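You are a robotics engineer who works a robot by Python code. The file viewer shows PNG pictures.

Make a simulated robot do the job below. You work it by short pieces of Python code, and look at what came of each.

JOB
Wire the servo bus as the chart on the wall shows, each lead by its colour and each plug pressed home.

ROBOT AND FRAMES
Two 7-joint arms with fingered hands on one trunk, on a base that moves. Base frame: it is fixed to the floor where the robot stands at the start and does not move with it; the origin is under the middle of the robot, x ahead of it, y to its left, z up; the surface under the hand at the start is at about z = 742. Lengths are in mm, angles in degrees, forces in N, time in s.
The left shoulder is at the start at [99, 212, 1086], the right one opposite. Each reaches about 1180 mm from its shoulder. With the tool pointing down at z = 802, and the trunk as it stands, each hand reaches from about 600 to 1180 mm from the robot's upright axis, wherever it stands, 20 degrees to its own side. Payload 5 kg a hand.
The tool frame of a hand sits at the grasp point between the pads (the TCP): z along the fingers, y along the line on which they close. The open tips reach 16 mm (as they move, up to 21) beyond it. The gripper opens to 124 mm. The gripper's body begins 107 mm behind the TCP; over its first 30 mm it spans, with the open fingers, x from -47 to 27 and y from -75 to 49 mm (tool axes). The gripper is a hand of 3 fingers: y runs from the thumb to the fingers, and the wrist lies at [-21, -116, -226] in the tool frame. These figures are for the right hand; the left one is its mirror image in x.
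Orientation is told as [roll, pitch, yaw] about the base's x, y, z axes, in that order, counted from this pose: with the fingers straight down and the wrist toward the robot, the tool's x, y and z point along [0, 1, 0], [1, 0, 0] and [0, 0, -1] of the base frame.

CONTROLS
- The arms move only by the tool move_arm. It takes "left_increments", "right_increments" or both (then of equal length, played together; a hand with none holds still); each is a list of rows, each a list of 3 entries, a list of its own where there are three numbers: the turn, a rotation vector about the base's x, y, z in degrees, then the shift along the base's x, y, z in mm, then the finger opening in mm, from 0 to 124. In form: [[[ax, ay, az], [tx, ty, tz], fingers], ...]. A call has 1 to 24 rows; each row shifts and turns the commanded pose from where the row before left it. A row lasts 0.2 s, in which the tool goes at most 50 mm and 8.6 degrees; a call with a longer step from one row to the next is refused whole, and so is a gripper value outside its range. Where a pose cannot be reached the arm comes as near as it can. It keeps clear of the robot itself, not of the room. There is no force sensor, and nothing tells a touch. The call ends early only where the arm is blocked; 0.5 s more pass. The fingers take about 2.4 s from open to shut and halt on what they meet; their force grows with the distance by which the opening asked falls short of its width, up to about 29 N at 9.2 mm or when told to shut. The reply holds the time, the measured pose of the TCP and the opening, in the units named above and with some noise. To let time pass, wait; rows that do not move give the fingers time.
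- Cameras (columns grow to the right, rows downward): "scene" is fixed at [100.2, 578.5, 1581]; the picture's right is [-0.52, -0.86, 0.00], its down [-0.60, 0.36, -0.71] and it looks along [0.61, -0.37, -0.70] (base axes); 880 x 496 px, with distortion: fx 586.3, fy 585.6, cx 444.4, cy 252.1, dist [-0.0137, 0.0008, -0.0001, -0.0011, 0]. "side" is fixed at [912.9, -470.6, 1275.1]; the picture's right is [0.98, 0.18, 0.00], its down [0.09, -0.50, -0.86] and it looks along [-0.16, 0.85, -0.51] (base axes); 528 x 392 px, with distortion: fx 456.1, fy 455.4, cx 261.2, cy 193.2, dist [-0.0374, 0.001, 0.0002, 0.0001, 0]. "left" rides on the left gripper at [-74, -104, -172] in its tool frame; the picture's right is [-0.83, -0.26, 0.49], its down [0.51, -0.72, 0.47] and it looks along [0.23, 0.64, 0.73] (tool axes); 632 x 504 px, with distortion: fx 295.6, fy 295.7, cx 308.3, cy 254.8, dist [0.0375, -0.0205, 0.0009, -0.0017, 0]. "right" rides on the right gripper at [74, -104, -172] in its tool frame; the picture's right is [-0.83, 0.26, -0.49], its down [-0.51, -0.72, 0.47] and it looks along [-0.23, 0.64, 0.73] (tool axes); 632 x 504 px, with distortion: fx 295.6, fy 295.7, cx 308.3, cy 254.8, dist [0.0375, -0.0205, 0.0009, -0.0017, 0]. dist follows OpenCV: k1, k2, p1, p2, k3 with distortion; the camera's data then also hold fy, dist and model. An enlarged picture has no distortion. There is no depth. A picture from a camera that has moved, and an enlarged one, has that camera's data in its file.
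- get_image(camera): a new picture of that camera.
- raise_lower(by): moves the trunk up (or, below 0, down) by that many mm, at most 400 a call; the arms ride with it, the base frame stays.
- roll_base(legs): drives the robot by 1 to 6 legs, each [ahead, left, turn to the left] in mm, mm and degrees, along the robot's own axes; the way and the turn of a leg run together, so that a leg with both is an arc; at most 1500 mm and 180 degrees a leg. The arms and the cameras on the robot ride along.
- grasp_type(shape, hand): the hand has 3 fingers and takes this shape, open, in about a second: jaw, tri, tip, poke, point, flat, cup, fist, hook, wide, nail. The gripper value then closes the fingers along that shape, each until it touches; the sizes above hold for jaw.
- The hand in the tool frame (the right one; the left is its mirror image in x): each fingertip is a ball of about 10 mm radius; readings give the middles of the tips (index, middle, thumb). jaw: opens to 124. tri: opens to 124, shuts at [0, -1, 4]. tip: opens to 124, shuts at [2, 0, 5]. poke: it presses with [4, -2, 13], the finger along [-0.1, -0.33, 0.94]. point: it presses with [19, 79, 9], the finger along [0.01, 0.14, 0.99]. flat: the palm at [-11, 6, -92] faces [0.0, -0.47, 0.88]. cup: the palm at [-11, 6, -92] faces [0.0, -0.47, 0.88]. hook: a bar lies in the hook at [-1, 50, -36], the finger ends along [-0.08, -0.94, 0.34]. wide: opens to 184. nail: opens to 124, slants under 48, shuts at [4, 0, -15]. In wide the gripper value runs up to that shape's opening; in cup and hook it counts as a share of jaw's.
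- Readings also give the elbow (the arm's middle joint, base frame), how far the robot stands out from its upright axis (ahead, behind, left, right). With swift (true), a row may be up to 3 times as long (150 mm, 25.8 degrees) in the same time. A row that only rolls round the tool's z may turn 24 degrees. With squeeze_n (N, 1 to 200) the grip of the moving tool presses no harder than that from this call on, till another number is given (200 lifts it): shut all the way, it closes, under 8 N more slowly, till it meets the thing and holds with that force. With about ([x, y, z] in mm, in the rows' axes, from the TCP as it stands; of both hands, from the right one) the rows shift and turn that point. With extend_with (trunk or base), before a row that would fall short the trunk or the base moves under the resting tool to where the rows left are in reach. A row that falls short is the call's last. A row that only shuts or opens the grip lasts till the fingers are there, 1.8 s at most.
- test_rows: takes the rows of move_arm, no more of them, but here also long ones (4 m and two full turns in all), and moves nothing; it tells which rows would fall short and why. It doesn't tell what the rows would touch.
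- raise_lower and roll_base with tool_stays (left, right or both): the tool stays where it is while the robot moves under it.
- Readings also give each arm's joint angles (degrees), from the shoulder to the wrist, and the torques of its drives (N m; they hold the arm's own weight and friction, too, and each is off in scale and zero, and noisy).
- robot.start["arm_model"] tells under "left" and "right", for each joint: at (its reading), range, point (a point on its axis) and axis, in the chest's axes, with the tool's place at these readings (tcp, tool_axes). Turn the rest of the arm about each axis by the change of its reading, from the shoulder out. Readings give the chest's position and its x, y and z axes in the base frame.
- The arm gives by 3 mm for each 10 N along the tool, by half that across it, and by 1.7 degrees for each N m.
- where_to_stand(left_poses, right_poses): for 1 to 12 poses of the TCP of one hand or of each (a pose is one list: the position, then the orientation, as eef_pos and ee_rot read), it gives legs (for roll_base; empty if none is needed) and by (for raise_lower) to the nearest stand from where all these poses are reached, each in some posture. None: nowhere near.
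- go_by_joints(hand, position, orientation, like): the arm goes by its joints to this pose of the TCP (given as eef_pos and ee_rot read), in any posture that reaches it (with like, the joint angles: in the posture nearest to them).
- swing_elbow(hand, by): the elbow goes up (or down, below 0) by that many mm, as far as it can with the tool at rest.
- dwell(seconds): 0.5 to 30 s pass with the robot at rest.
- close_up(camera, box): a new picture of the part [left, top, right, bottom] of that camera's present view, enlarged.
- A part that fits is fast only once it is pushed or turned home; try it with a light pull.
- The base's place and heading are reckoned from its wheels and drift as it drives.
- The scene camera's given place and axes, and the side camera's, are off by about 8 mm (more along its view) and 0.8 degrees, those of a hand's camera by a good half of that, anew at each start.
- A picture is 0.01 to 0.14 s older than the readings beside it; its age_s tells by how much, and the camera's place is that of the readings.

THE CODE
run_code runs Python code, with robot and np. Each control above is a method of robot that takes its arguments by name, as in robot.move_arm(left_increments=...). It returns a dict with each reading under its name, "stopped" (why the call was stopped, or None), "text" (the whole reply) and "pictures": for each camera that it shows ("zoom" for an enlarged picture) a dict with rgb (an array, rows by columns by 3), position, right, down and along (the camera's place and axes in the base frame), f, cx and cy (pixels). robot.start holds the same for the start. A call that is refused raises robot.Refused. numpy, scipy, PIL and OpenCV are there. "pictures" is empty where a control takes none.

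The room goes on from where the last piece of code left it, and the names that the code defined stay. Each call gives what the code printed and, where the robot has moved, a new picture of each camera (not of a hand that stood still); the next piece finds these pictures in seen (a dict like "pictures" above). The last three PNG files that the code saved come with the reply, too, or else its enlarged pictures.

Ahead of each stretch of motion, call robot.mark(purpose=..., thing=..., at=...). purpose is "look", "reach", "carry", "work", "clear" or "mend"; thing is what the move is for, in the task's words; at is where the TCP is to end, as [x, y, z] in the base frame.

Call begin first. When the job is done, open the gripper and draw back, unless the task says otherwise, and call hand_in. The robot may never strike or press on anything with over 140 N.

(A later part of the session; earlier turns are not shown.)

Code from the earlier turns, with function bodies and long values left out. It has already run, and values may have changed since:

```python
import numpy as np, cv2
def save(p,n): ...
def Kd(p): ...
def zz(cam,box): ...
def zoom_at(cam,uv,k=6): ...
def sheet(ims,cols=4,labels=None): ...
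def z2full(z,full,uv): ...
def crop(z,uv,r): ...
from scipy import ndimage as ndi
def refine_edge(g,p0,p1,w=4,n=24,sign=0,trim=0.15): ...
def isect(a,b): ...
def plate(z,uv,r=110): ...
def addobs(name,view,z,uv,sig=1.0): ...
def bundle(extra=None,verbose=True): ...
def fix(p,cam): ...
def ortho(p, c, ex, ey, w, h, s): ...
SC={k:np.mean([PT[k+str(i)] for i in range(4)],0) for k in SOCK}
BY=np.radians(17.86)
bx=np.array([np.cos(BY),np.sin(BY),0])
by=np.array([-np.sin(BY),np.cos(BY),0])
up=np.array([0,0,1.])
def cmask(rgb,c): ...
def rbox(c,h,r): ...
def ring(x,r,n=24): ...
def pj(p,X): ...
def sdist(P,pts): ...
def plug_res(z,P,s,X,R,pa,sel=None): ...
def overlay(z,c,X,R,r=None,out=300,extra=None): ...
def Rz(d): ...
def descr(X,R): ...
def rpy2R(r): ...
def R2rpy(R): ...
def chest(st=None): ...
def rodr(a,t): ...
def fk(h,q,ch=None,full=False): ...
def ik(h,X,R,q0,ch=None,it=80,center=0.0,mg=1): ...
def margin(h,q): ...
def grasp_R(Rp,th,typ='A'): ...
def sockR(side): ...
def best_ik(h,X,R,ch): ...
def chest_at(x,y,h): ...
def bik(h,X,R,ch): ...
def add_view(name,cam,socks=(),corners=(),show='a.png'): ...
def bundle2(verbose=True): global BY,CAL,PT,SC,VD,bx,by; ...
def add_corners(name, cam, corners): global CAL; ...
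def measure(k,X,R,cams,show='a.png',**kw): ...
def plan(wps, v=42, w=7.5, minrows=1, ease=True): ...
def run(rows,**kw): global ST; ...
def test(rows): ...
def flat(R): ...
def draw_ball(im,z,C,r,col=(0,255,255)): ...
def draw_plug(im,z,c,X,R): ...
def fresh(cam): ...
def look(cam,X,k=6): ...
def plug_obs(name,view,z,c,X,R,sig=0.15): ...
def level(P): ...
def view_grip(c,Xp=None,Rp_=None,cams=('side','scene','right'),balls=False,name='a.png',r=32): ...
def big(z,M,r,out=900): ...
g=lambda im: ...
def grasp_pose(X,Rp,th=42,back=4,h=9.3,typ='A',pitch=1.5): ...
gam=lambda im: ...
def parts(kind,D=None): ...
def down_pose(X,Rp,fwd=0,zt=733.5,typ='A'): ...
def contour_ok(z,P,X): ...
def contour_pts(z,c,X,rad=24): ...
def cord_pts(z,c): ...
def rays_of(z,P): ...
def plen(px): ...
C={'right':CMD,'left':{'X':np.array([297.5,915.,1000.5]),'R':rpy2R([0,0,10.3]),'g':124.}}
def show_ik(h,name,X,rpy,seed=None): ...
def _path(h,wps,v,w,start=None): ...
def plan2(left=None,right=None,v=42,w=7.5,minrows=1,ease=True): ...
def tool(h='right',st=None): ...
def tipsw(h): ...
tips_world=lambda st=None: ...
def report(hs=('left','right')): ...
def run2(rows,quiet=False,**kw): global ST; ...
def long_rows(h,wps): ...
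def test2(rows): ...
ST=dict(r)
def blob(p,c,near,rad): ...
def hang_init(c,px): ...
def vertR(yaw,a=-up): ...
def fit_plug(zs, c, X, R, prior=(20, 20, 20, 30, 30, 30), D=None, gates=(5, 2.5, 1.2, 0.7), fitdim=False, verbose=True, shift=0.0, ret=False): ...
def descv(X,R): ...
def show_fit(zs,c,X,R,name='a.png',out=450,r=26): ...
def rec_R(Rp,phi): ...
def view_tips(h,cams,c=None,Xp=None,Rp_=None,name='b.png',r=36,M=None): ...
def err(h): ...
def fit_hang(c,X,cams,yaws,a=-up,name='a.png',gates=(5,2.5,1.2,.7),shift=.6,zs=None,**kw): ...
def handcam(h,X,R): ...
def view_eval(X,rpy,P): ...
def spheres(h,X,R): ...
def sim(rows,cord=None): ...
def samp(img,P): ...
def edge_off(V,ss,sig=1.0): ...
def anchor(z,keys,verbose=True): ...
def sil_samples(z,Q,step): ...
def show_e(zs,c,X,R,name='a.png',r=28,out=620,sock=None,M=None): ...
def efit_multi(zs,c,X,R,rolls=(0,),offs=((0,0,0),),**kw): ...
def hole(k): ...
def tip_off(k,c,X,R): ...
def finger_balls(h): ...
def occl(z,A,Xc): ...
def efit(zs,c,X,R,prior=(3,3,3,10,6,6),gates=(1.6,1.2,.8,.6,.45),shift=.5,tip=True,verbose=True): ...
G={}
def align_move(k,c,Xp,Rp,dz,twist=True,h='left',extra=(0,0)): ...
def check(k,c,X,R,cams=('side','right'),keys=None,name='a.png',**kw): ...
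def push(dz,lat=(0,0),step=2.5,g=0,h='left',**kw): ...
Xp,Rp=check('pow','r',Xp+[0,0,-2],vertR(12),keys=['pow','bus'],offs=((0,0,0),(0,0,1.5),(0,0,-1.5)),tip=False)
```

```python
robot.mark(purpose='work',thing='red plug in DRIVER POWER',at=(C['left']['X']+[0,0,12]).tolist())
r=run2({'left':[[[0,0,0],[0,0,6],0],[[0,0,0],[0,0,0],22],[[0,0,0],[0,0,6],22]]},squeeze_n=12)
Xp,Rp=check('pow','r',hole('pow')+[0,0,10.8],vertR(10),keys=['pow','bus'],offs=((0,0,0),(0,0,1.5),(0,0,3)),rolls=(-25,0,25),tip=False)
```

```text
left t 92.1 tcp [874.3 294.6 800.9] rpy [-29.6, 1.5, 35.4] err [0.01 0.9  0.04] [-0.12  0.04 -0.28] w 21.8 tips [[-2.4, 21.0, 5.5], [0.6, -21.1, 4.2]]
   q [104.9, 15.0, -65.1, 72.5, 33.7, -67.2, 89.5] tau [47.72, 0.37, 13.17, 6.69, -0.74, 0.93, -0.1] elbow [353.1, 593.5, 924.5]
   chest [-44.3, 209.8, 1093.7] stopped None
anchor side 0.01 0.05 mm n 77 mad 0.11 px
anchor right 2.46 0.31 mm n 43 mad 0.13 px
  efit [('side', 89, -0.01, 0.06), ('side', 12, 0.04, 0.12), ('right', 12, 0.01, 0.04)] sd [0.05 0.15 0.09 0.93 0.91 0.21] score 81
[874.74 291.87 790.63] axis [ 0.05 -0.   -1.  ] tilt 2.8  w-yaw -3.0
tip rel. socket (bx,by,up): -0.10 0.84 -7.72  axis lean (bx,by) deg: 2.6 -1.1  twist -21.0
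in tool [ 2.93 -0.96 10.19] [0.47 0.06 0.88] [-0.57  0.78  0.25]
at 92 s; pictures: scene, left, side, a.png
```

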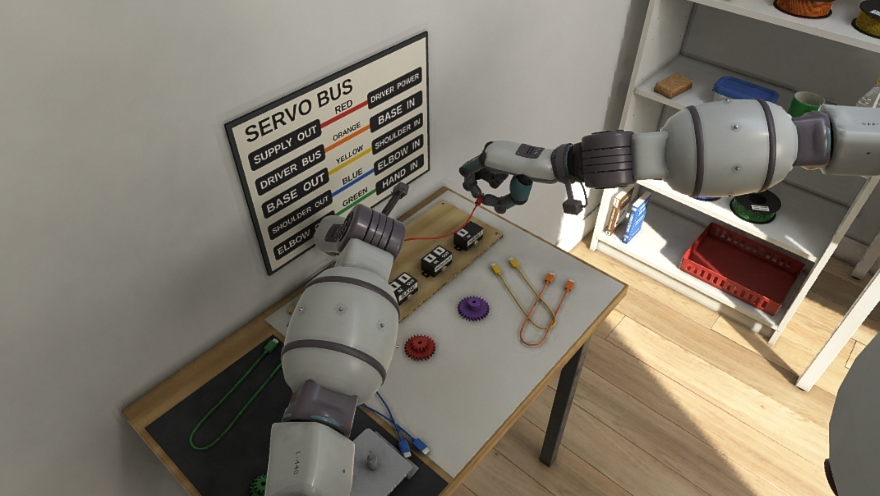

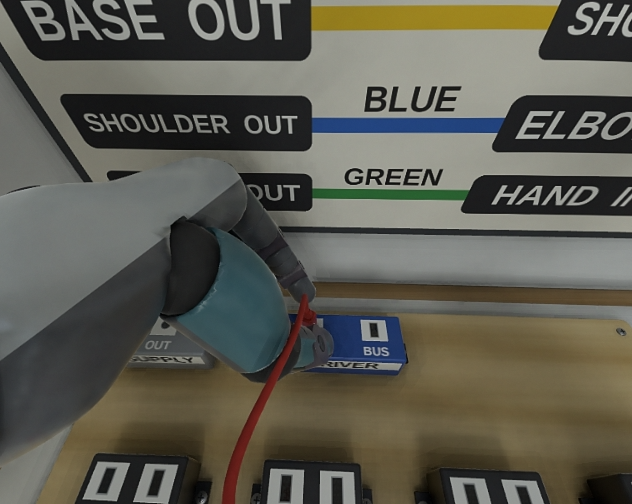

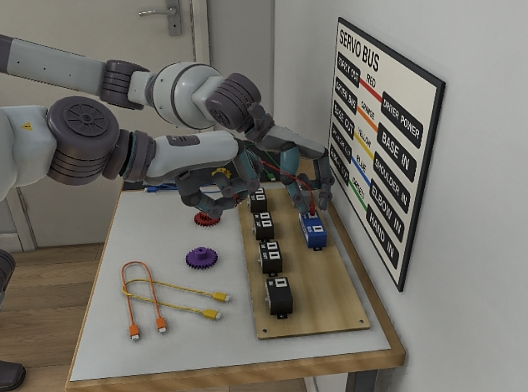

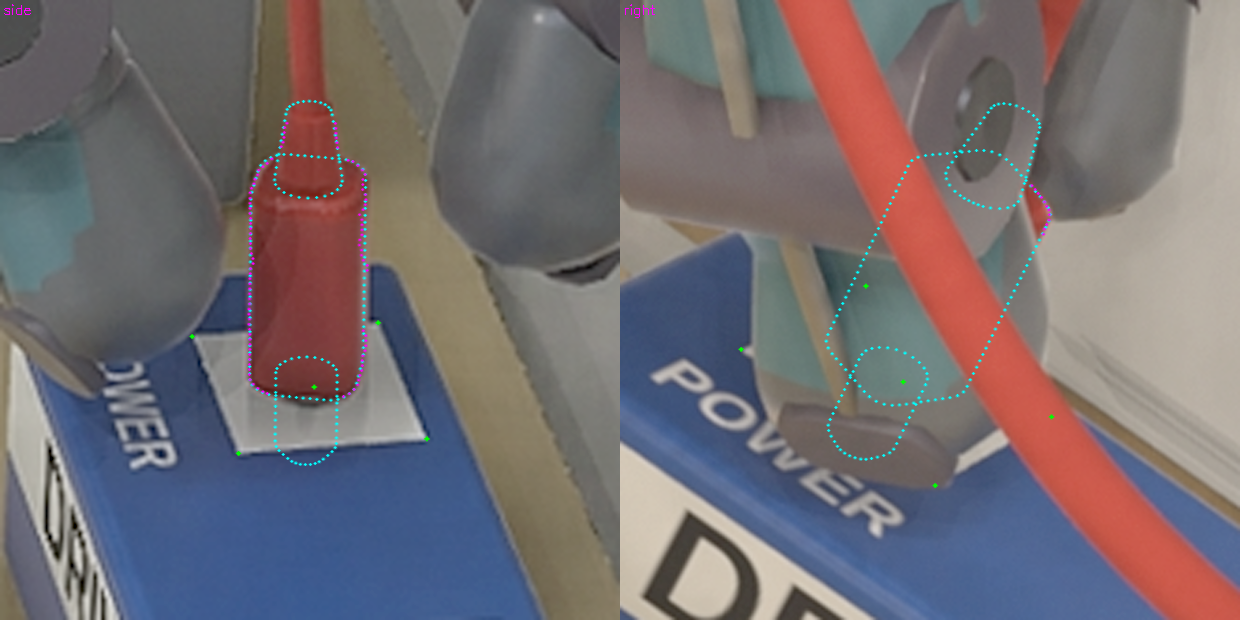

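```python
top=Xp-10.1*Rp[:,0]-0.5*by
Rpress=rpy2R([-20,0,18]); LPm=np.array([-1.2,0.3,4.6])
Xt,Rt=tool('left'); e=err('left')
Xa=top+[0,0,9]-Rpress@LPm-np.array([-.5,.5,-.3])
robot.mark(purpose='work',thing='red plug in DRIVER POWER',at=(Xa-[0,0,6]).tolist())
rows=plan2(left=[(Xa,Rpress,14)],v=8,w=6); rows['left'].append([[0,0,0],[0,0,0],3])
r=run2(rows,squeeze_n=20)
T=tipsw('left'); print('balls rel top',(T[[0,2]]-top)@np.array([bx,by,up]).T)
view_tips('left',('side','right','left'),'r',Xp,Rp,name='a.png',r=30,M=top)
```

```text
left t 95.1 tcp [873.4 293.4 812.9] rpy [-20.4, 0.0, 18.2] err [-0.38 -0.01 -1.03] [-0.38 -0.12  0.2 ] w 4.5 tips [[-4.2, 8.0, 4.3], [-0.5, -9.1, 1.9]]
   q [109.5, 14.6, -67.3, 67.7, 45.4, -64.4, 65.7] tau [48.35, 1.27, 13.87, 5.81, -0.33, 1.05, -0.11] elbow [365.0, 591.1, 955.4]
   chest [-43.9, 211.4, 1091.9] stopped None
balls rel top [[ 7.67 -3.22  9.62]
 [-9.44  1.01 10.58]]
at 95 s; pictures: scene, left, side, a.png
```

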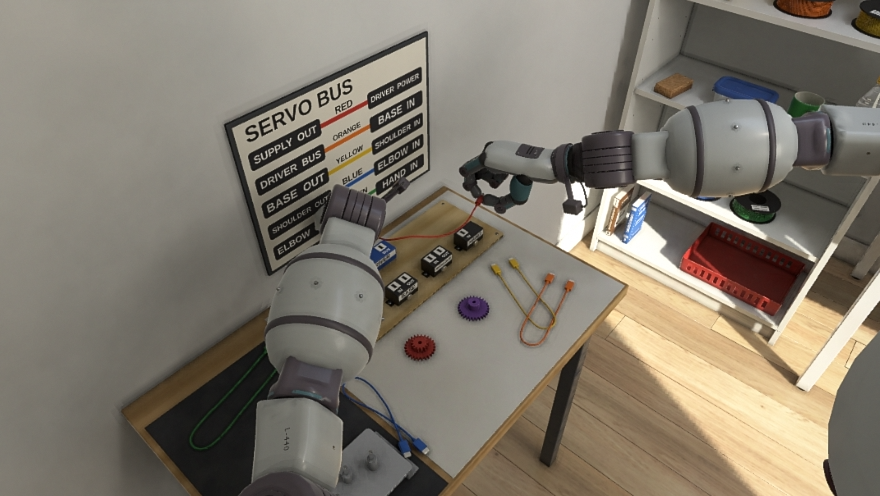

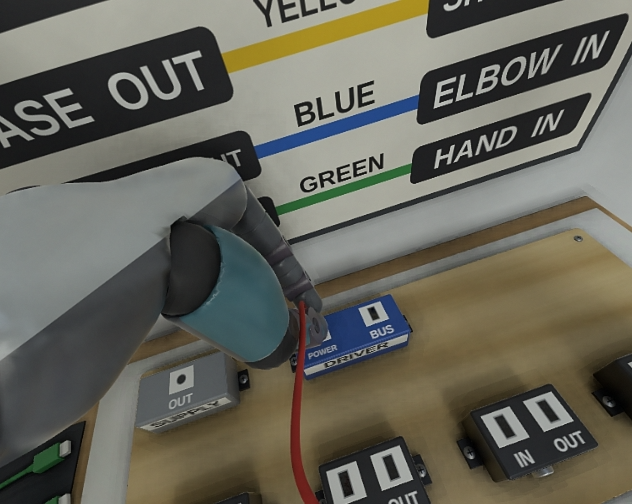

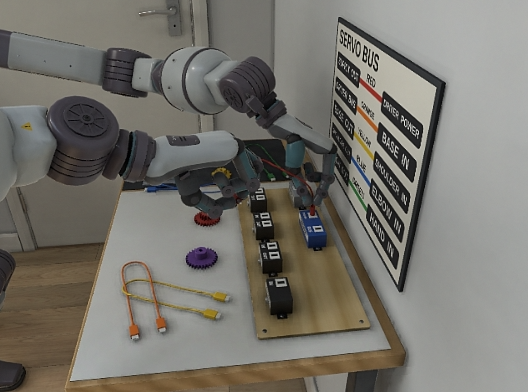

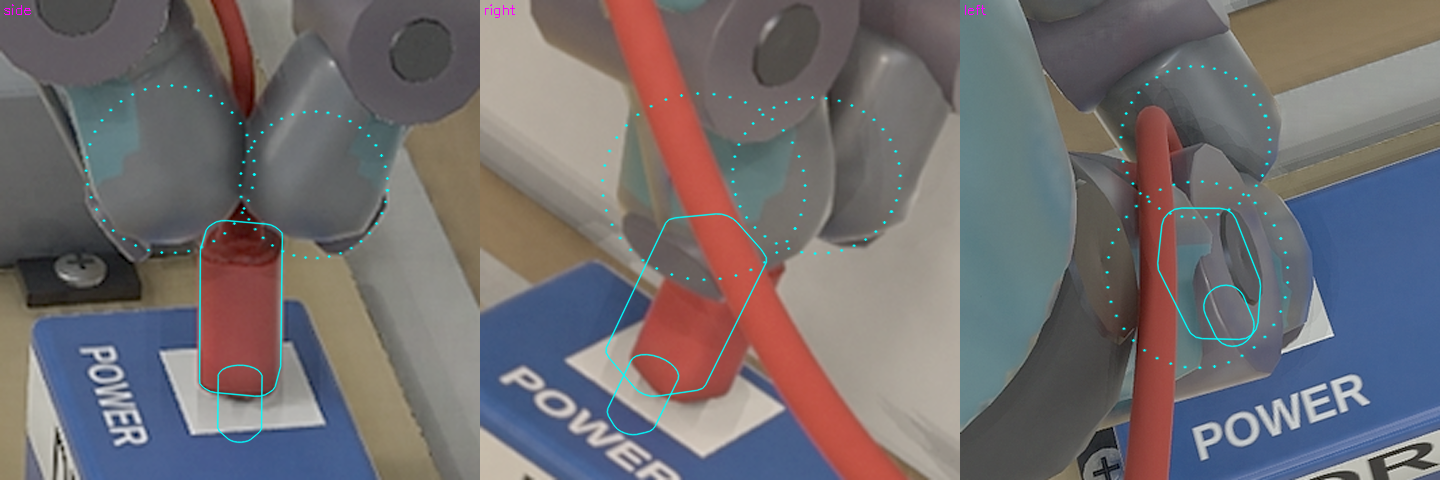

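```python
r=push(-9,(0.8,1.0),step=3,g=3)
def seat(k,c,cams=('side','right'),name='a.png',rolls=(-25,0,25),yaw=None,keys=None):
    X=hole(k)+[0,0,10.6]; zs=[look(cam,X) for cam in cams]
    for z in zs: anchor(z,keys or [k]); z['fb']=finger_balls('left')
    Xp,Rp=efit_multi(zs,c,X,vertR(np.degrees(BY) if yaw is None else yaw),offs=((0,0,0),(0,0,1.5),(0,0,3)),rolls=rolls,tip=False,prior=(1,1,3,15,3,3))
    F=Xp+10.1*Rp[:,0]-hole(k); print('front face rel. socket (bx,by,up): %.2f %.2f %.2f'%(F@bx,F@by,F[2]))
    show_e(zs,c,Xp,Rp,sock=k,M=X,r=24,name=name); G['zs']=zs; return Xp,Rp
Xp,Rp=seat('pow','r',yaw=0,keys=['pow','bus'])
T=tipsw('left'); print('balls rel top',(T[[0,2]]-(Xp-10.1*Rp[:,0]))@np.array([bx,by,up]).T)
```

```text
left t 96.4 tcp [875.3 293.5 809. ] rpy [-20.5, -0.1, 18.2] err [ 1.07 -1.11  4.07] [-0.44 -0.25  0.2 ] w 3.1 tips [[-2.1, 10.3, 4.3], [0.3, -12.7, 3.7]]
   q [109.0, 14.6, -67.3, 67.4, 45.1, -63.9, 65.6] tau [44.68, 1.09, 11.62, 4.73, -0.39, 0.57, -0.27] elbow [363.3, 588.7, 954.1]
   chest [-44.3, 211.3, 1091.9] stopped None
anchor side -0.00 0.03 mm n 92 mad 0.11 px
anchor right 0.86 0.16 mm n 68 mad 0.13 px
  efit [('side', 65, -0.02, 0.04), ('right', 27, -0.01, 0.04)] sd [0.07 0.13 0.09 1.1  1.06 0.47] score 68
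[874.83 292.15 790.73] axis [ 0.05 -0.09 -0.99] tilt 5.9  w-yaw -5.6
front face rel. socket (bx,by,up): -0.54 0.42 1.01
balls rel top [[ 11.41  -3.3    4.95]
 [-11.6   -0.93   4.63]]
at 96 s; pictures: scene, left, side, a.png
```

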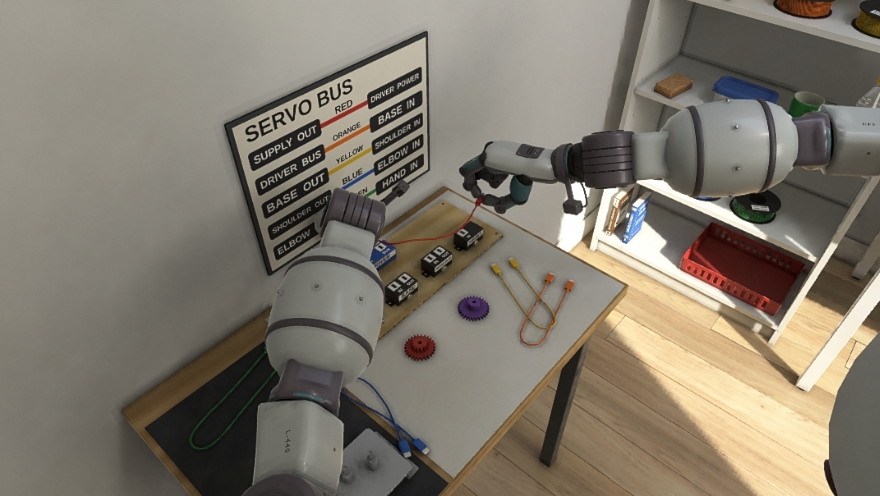

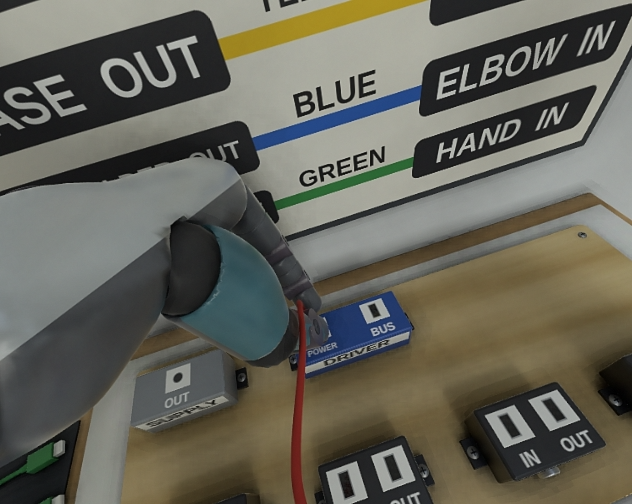

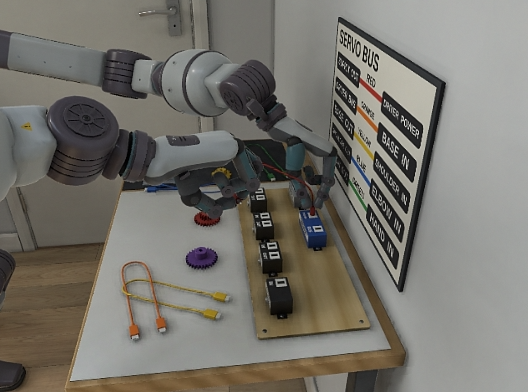

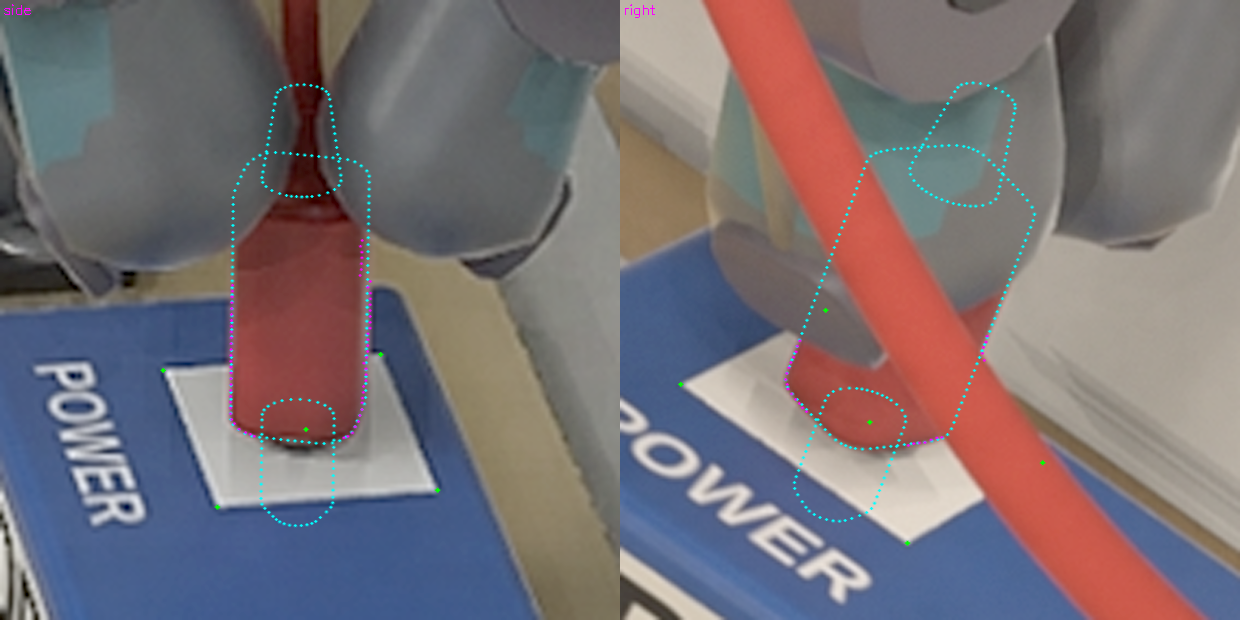

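```python
def force(h,tau0):
    p,R,P,A=fk(h,ST[h+'_joint angles'],chest(),True); J=np.cross(A,p-P)/1000; d=np.array(ST[h+'_joint torques'])-tau0
    w=1/np.array([1.2,1.2,.8,.6,.25,.2,.15]); return -np.linalg.lstsq(J*w[:,None],d*w,rcond=None)[0]
TAU0=np.array([48.35,1.27,13.87,5.81,-0.33,1.05,-0.11]); print('F now',force('left',TAU0))
r=push(-5,(0,1.6),step=2.5,g=0); print('F',force('left',TAU0))
Xp,Rp=seat('pow','r',yaw=0,keys=['pow','bus'])
T=tipsw('left'); print('balls rel top',(T[[0,2]]-(Xp-10.1*Rp[:,0]))@np.array([bx,by,up]).T)
```

```text
F now [-0.99  0.14  4.48]
left t 97.4 tcp [874.5 296.2 807.4] rpy [-20.5, -0.1, 18.2] err [0.76 0.07 7.47] [-0.44 -0.25  0.2 ] w 1.5 tips [[-2.4, 8.0, 4.8], [-0.8, -11.8, 2.5]]
   q [109.3, 14.9, -68.1, 67.3, 45.7, -63.3, 65.8] tau [39.45, 3.25, 8.26, 3.25, -0.18, -0.75, -0.43] elbow [362.8, 595.1, 951.0]
   chest [-44.8, 210.4, 1094.4] stopped None
F [ 1.16 -1.48  9.97]
anchor side -0.00 0.02 mm n 92 mad 0.11 px
anchor right 0.61 0.52 mm n 63 mad 0.20 px
  efit [('side', 50, -0.01, 0.05), ('right', 29, -0.01, 0.05)] sd [0.07 0.12 0.09 1.24 0.92 0.47] score 65
[874.25 292.85 790.24] axis [ 0.09 -0.14 -0.99] tilt 9.7  w-yaw -3.2
front face rel. socket (bx,by,up): -0.71 0.61 0.62
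balls rel top [[  9.68  -2.45   3.57]
 [-10.13  -0.22   5.12]]
at 97 s; pictures: scene, side, a.png
```

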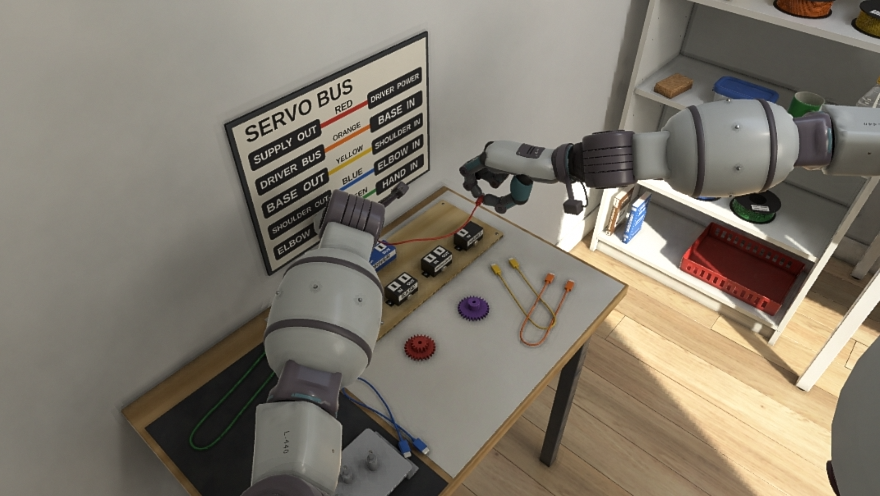

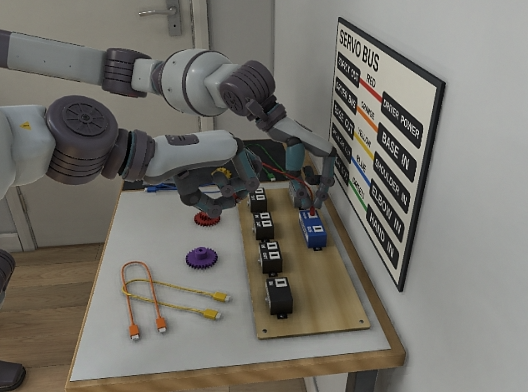

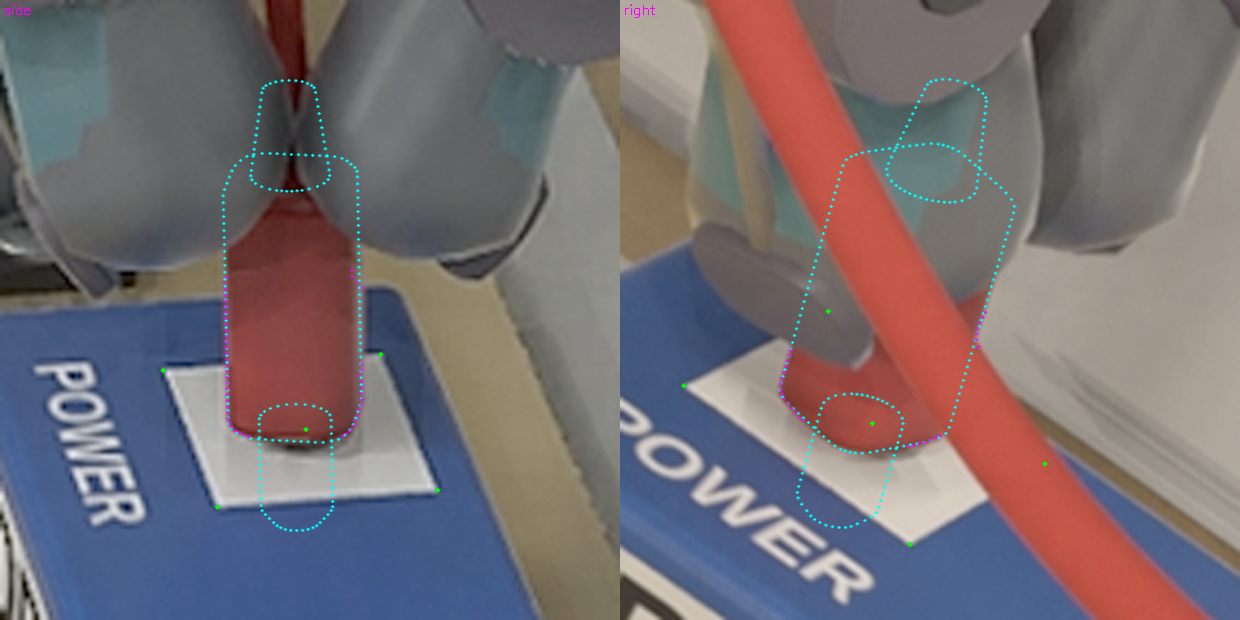

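```python
r=run2({'left':[[[0,0,0],(0.9*bx-1.5*by).tolist(),0]]*2+[[[0,0,0],[0,0,-1.5],0]]*2}); print('F',force('left',TAU0))
Xp,Rp=seat('pow','r',yaw=0,keys=['pow','bus'])
T=tipsw('left'); print('balls rel top',(T[[0,2]]-(Xp-10.1*Rp[:,0]))@np.array([bx,by,up]).T)
```

```text
left t 98.6 tcp [874.6 293.9 807.2] rpy [-20.3, -0.1, 18.1] err [-1.78  0.07 10.27] [-0.25 -0.19  0.1 ] w 1.1 tips [[-2.4, 8.0, 4.8], [-0.8, -11.8, 2.5]]
   q [109.3, 14.4, -68.1, 66.7, 45.6, -63.2, 65.6] tau [37.53, 3.18, 7.55, 1.82, -0.06, -0.86, -0.47] elbow [366.6, 590.4, 952.9]
   chest [-45.0, 210.2, 1094.4] stopped None
F [-0.58 -1.21 12.81]
anchor side 0.00 0.03 mm n 92 mad 0.11 px
anchor right 0.51 0.42 mm n 69 mad 0.08 px
  efit [('side', 53, -0.02, 0.04), ('right', 27, 0.0, 0.05)] sd [0.07 0.12 0.09 1.11 0.97 0.45] score 69
[875.15 291.49 789.73] axis [ 0.03 -0.05 -1.  ] tilt 3.4  w-yaw -4.9
front face rel. socket (bx,by,up): -0.50 0.12 -0.02
balls rel top [[  8.4   -2.01   3.73]
 [-11.41   0.24   5.3 ]]
at 99 s; pictures: scene, side, a.png
```

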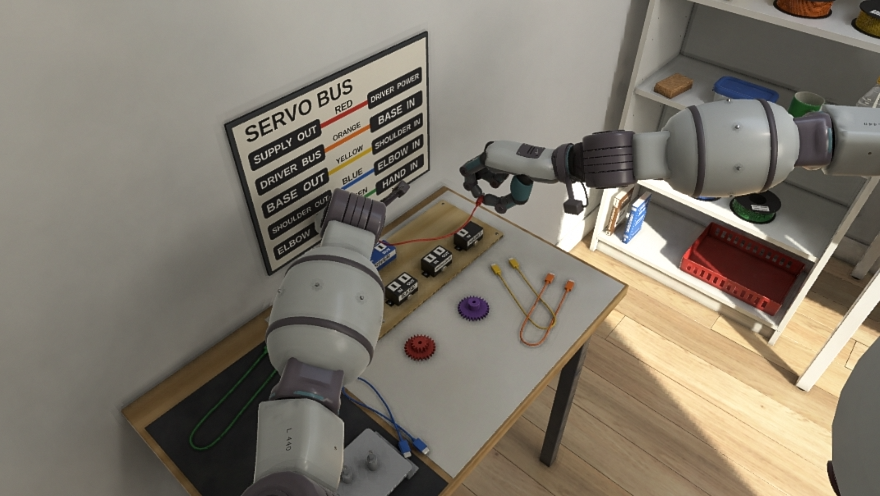

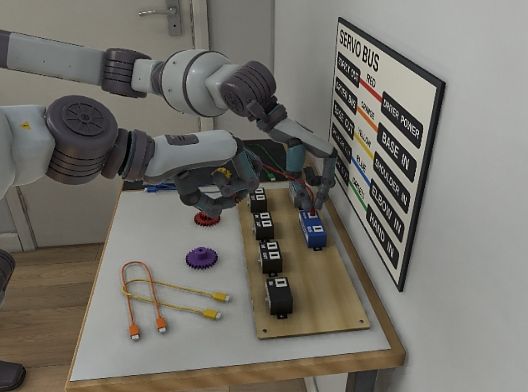

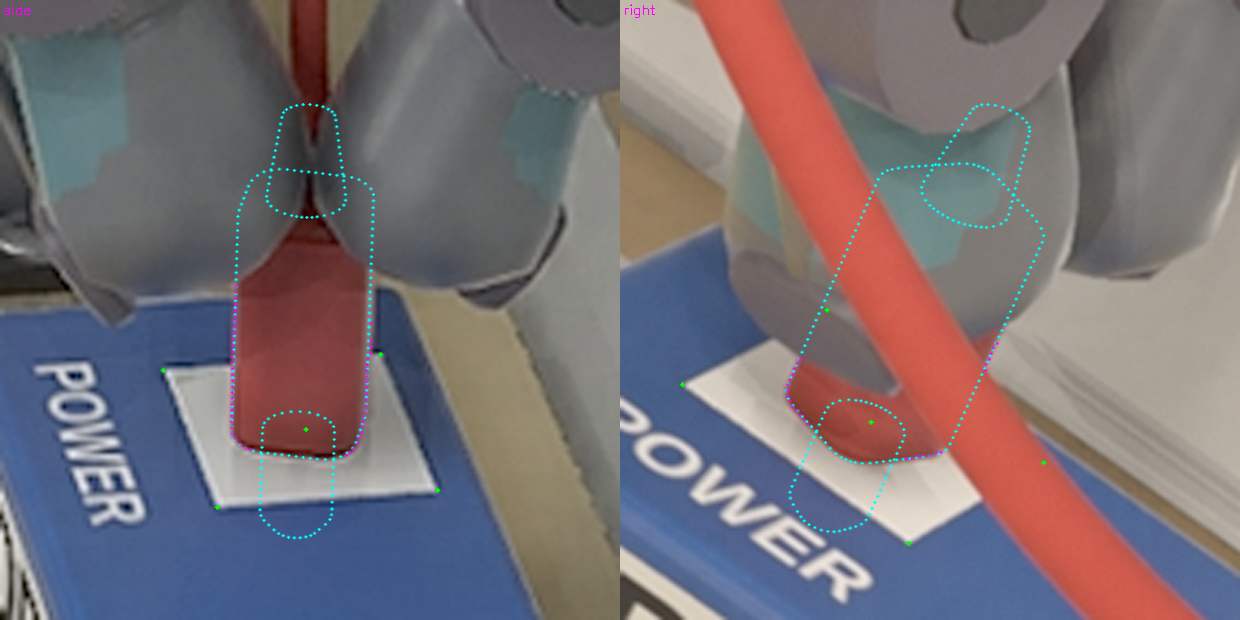

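```python
robot.mark(purpose='work',thing='light pull on red plug in DRIVER POWER',at=(C['left']['X']+[0,0,10]).tolist())
r=run2({'left':[[[0,0,0],[0,0,5.5],0],[[0,0,0],(-0.8*bx+[0,0,5.5]).tolist(),3],[[0,0,0],[0,0,0],15]]},squeeze_n=4)
Xp,Rp=seat('pow','r',yaw=0,keys=['pow','bus'],name='b.png')
T=tipsw('left'); d=(Xp-6*Rp[:,0])-(T[0]+T[2])/2; print(d)
r=run2({'left':[[[0,0,0],(d/2).tolist(),15]]*2+[[[0,0,0],[0,0,0],0]]}); TAU1=np.array(ST['left_joint torques'])
r=run2({'left':[[[0,0,0],[0,0,2],0]]*2}); print('F',force('left',TAU1))
Xp,Rp=seat('pow','r',yaw=0,keys=['pow','bus'])
```

```text
left t 99.8 tcp [876.3 294.2 807.5] rpy [-20.1, 0.1, 18.0] err [ 0.68  0.62 -0.43] [-0.13  0.06  0.  ] w 16.9 tips [[-3.8, 17.9, 4.7], [-0.6, -18.5, 3.4]]
   q [109.4, 14.5, -67.9, 66.9, 45.7, -63.8, 65.5] tau [50.12, 0.73, 12.83, 5.95, -0.51, 1.12, -0.03] elbow [366.6, 588.7, 956.8]
   chest [-44.1, 211.6, 1093.0] stopped None
anchor side 0.01 0.03 mm n 90 mad 0.11 px
anchor right -0.48 -0.63 mm n 26 mad 0.14 px
  efit [('side', 92, -0.01, 0.09), ('side', 14, 0.08, 0.09), ('right', 39, -0.05, 0.1), ('right', 9, 0.18, 0.18)] sd [0.05 0.08 0.12 0.8  0.32 0.19] score 97
[875.44 287.05 792.18] axis [ 0.02 -0.07 -1.  ] tilt 4.4  w-yaw 9.9
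front face rel. socket (bx,by,up): -1.79 -4.37 2.44
[-1.76 -3.33 -6.29]
left t 101.8 tcp [873.  289.8 802.5] rpy [-20.0, 0.1, 18.1] err [-0.86 -0.46  0.87] [-0.03  0.1   0.1 ] w 5.7 tips [[-2.9, 12.5, 4.9], [-0.2, -13.6, 3.5]]
   q [109.0, 14.3, -68.0, 67.2, 45.1, -63.7, 66.0] tau [48.44, 0.59, 13.06, 6.39, -0.18, 0.87, -0.05] elbow [368.3, 589.5, 949.6]
   chest [-44.0, 211.5, 1093.0] stopped None
left t 102.7 tcp [873.6 290.7 805.9] rpy [-20.0, 0.1, 18.1] err [-0.26  0.44  0.27] [-0.03  0.1   0.1 ] w 4.1 tips [[-2.1, 10.3, 4.6], [0.7, -11.6, 3.0]]
   q [109.2, 14.3, -67.8, 67.2, 45.3, -64.0, 65.9] tau [48.45, 0.93, 12.2, 5.2, -0.29, 0.74, -0.24] elbow [363.4, 587.7, 955.9]
   chest [-44.3, 211.5, 1093.1] stopped None
F [-0.97 -0.64  1.39]
anchor side 0.00 0.03 mm n 91 mad 0.11 px
anchor right 0.54 -0.08 mm n 31 mad 0.24 px
  efit [('side', 51, -0.03, 0.1), ('right', 2, 0.3, 0.3)] sd [0.08 0.26 0.2  1.09 2.69 0.82] score 38
[874.77 290.97 789.82] axis [ 0.05 -0.01 -1.  ] tilt 2.9  w-yaw -6.5
front face rel. socket (bx,by,up): -0.71 0.12 0.06
at 103 s; pictures: scene, left, side, b.png, a.png
```

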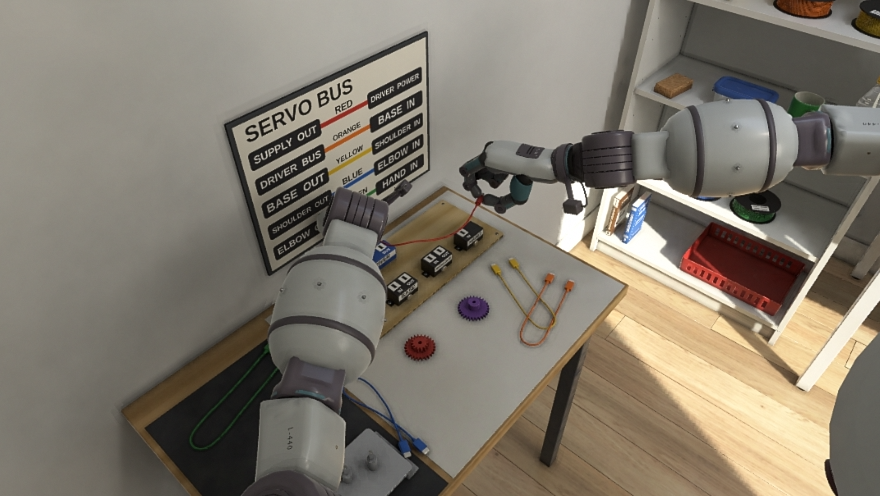

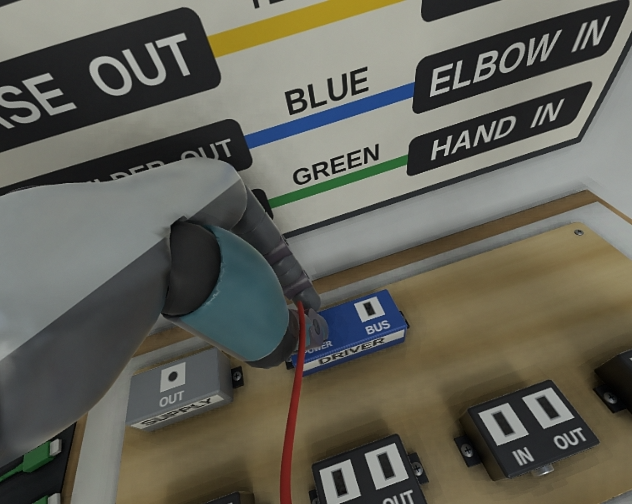

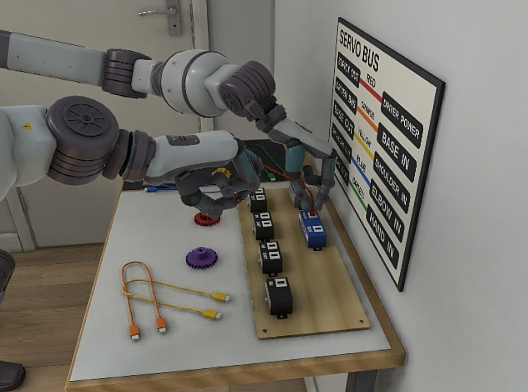

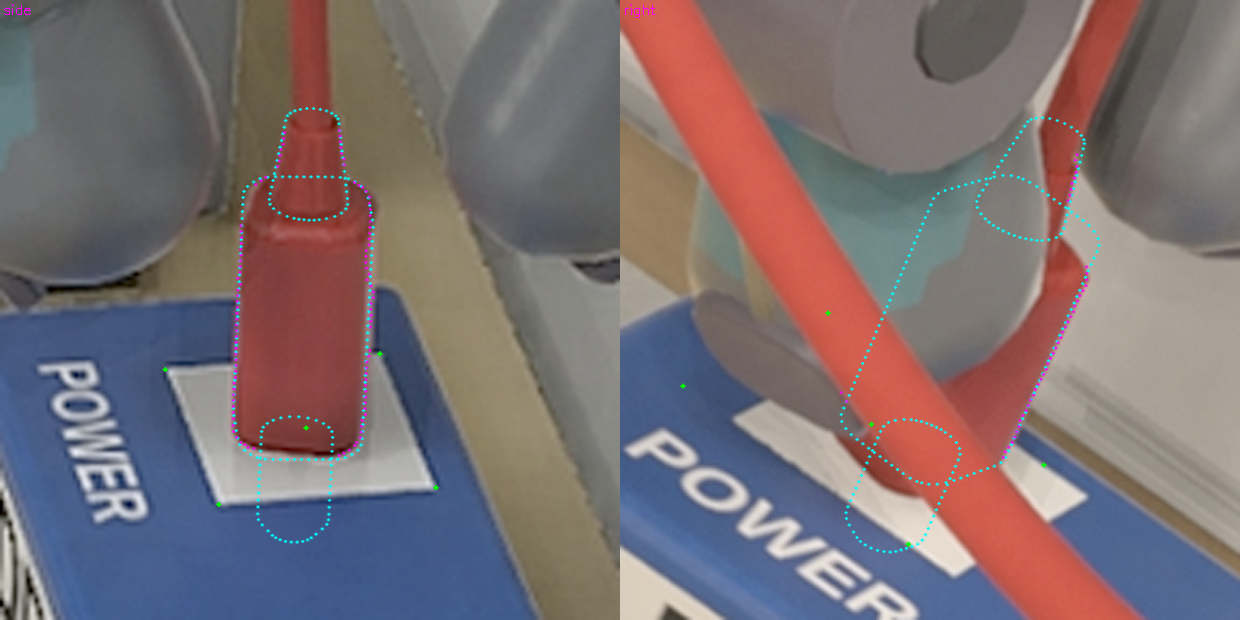

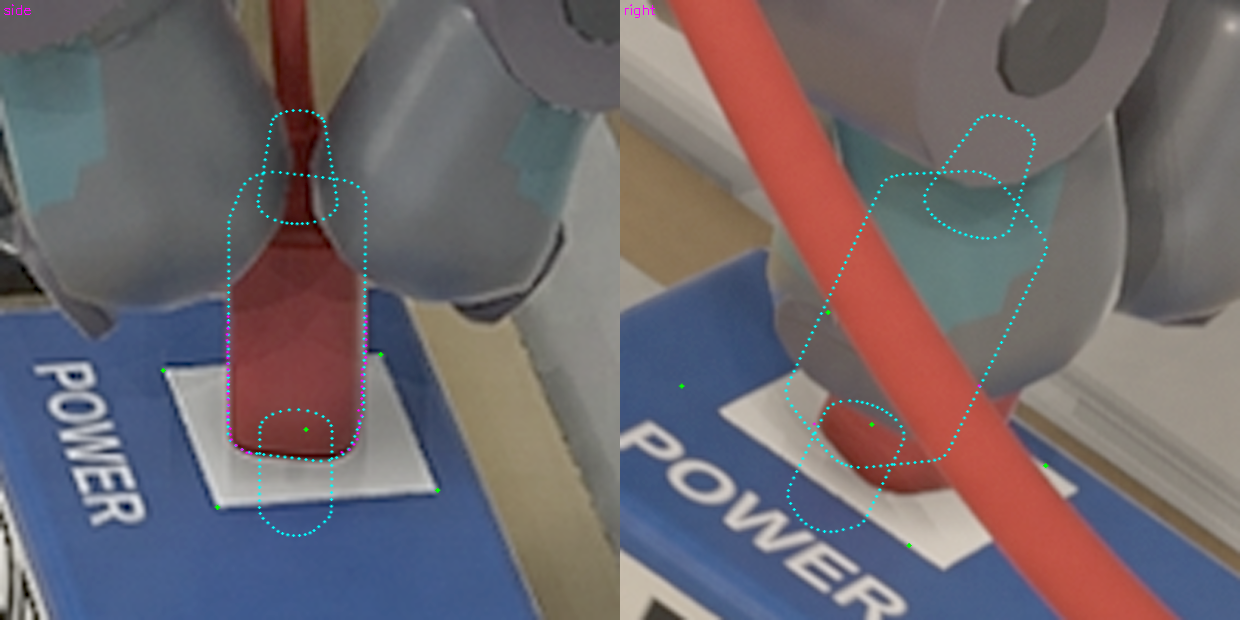

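```python
_anchor=anchor
def anchor(z,keys,verbose=True):
    if z['cam'] in('left','right'):
        g=ndi.gaussian_filter(z['rgb'].astype(float).min(2),1); I=[];O=[]
        for k in keys:
            s=z['f']/np.linalg.norm(SC[k]-z['position'])
            for sx,sy,ex,ey in((1,0,0,1),(-1,0,0,1),(0,1,1,0),(0,-1,1,0)):
                for t in np.linspace(-.85,.85,9):
                    b=SC[k]+bx*8.5*(sx+ex*t)+by*9.5*(sy+ey*t); n=sx*bx+sy*by; I.append(b-1.2*n); O.append(b+1.2*n)
        I=pj(z,np.array(I));O=pj(z,np.array(O)); r=np.arange(-9*s,9*s+1,max(1,s/3)); D=np.stack(np.meshgrid(r,r),-1).reshape(-1,1,2)
        sc=np.clip(samp(g,I[None]+D)-samp(g,O[None]+D),-20,70).sum(1); d=D[sc.argmax(),0]; z['cx']+=d[0]; z['cy']+=d[1]
        if verbose: print('coarse',z['cam'],d/s)
    return _anchor(z,keys,verbose)
GP=np.array([10.,-1,-11.7])   # plug centre in the right tool frame, pinch 5.5 ahead of it
RG=rpy2R([85,0,18]); PH=np.array([700,320,915.]); XG=PH-RG@GP
RT=rpy2R([0,-5,-72]); XW=PH+120*by+[0,0,60]
L0=C['left']['X']
rows=plan2(left=[(L0+25*by+[0,0,25],C['left']['R'],30,2),(L0+130*by-50*bx+[0,0,100],rpy2R([-10,0,-20]),30),(XW,RT,30)],right=[([745,150,930],rpy2R([35,-15,24]),0),(XG,RG,0)],v=28,w=6.5)
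sim(rows,[SC['pow']+[0,0,27],('right',[27,0,-11])])
test2({h:r[:24] for h,r in rows.items()})
```

```text
19 rows; hands apart [118, 126, 136, 152, 170, 189, 207, 212, 202, 189, 176, 163, 150, 137, 126, 116, 108, 106, 104] 
 wall min 8 lowest 815 cord span [244, 246, 247, 247, 246, 245, 244, 242, 239, 236, 233, 229, 225, 222, 219, 217, 217, 217, 218]
every row is in reach
left fingertips at the last pose, as now bent (base frame): [[663.0, 423.0, 971.0], [672.0, 448.0, 1041.0], [659.0, 444.0, 971.0]]
right fingertips at the last pose, as now bent (base frame): [[713.0, 321.0, 911.0], [717.0, 264.0, 898.0], [691.0, 311.0, 908.0]]
at 103 s; pictures: scene, side
```

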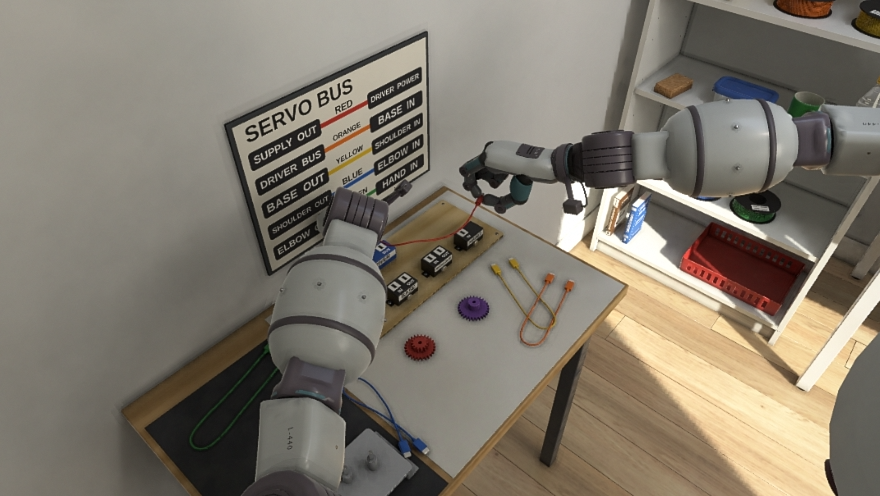

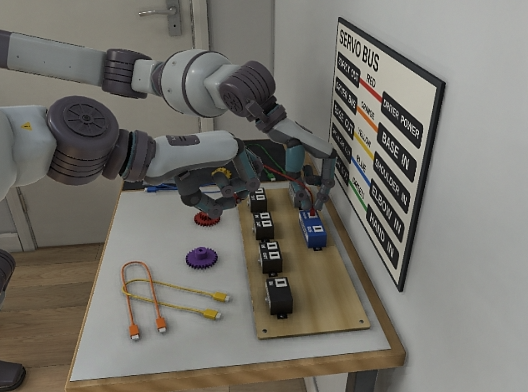

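```python
robot.mark(purpose='clear',thing='red plug in DRIVER POWER',at=C['left']['X'].tolist())
run2({'left':[[[0,0,0],[0,0,0],22]]},quiet=True,squeeze_n=15)
rows=plan2(left=[(L0+25*by+[0,0,25],C['left']['R'],30,2),(L0+130*by-50*bx+[0,0,100],rpy2R([-10,0,-20]),30),(XW,RT,30)],right=[([745,150,930],rpy2R([35,-15,24]),0),(XG,RG,0)],v=28,w=6.5)
robot.mark(purpose='carry',thing='red lead, second plug to the hand-over',at=XG.tolist())
r=run2(rows)
Xt,Rt=tool('right'); Xe=Xt+Rt@GP
zs=[look(c,Xe) for c in('scene','side','right','left')]
save(sheet([gam(big(z,Xe,int(32*z['f']/np.linalg.norm(Xe-z['position'])),400)['rgb']) for z in zs],4),'a.png')
```

```text
left t 107.9 tcp [663.4 434.9 975.4] rpy [0.1, -5.0, -72.1] err [0.44 0.76 0.4 ] [ 0.03 -0.09 -0.09] w 28.9 tips [[-2.6, 24.0, 5.2], [0.3, -26.2, 3.8]]
   q [112.5, 36.0, -53.9, 84.5, 100.9, -82.4, -36.6] tau [44.43, 4.14, 13.82, 3.99, 1.27, 0.87, 0.0] elbow [280.4, 745.1, 1005.7]
right t 107.9 tcp [698.2 331.7 905.3] rpy [84.9, 0.1, 17.8] err [0.58 1.13 1.28] [-0.13  0.06 -0.2 ] w 4.0 tips [[6.3, 11.0, -15.1], [2.9, -12.7, -17.1]]
   q [94.0, 46.0, -65.6, 94.8, 139.2, -17.8, 15.6] tau [26.86, 9.94, 21.86, 7.82, 0.79, 0.47, -0.09] elbow [367.0, -256.8, 902.5]
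   chest [-44.0, 211.6, 1093.5] stopped None
at 108 s; pictures: scene, right, left, side, a.png
```

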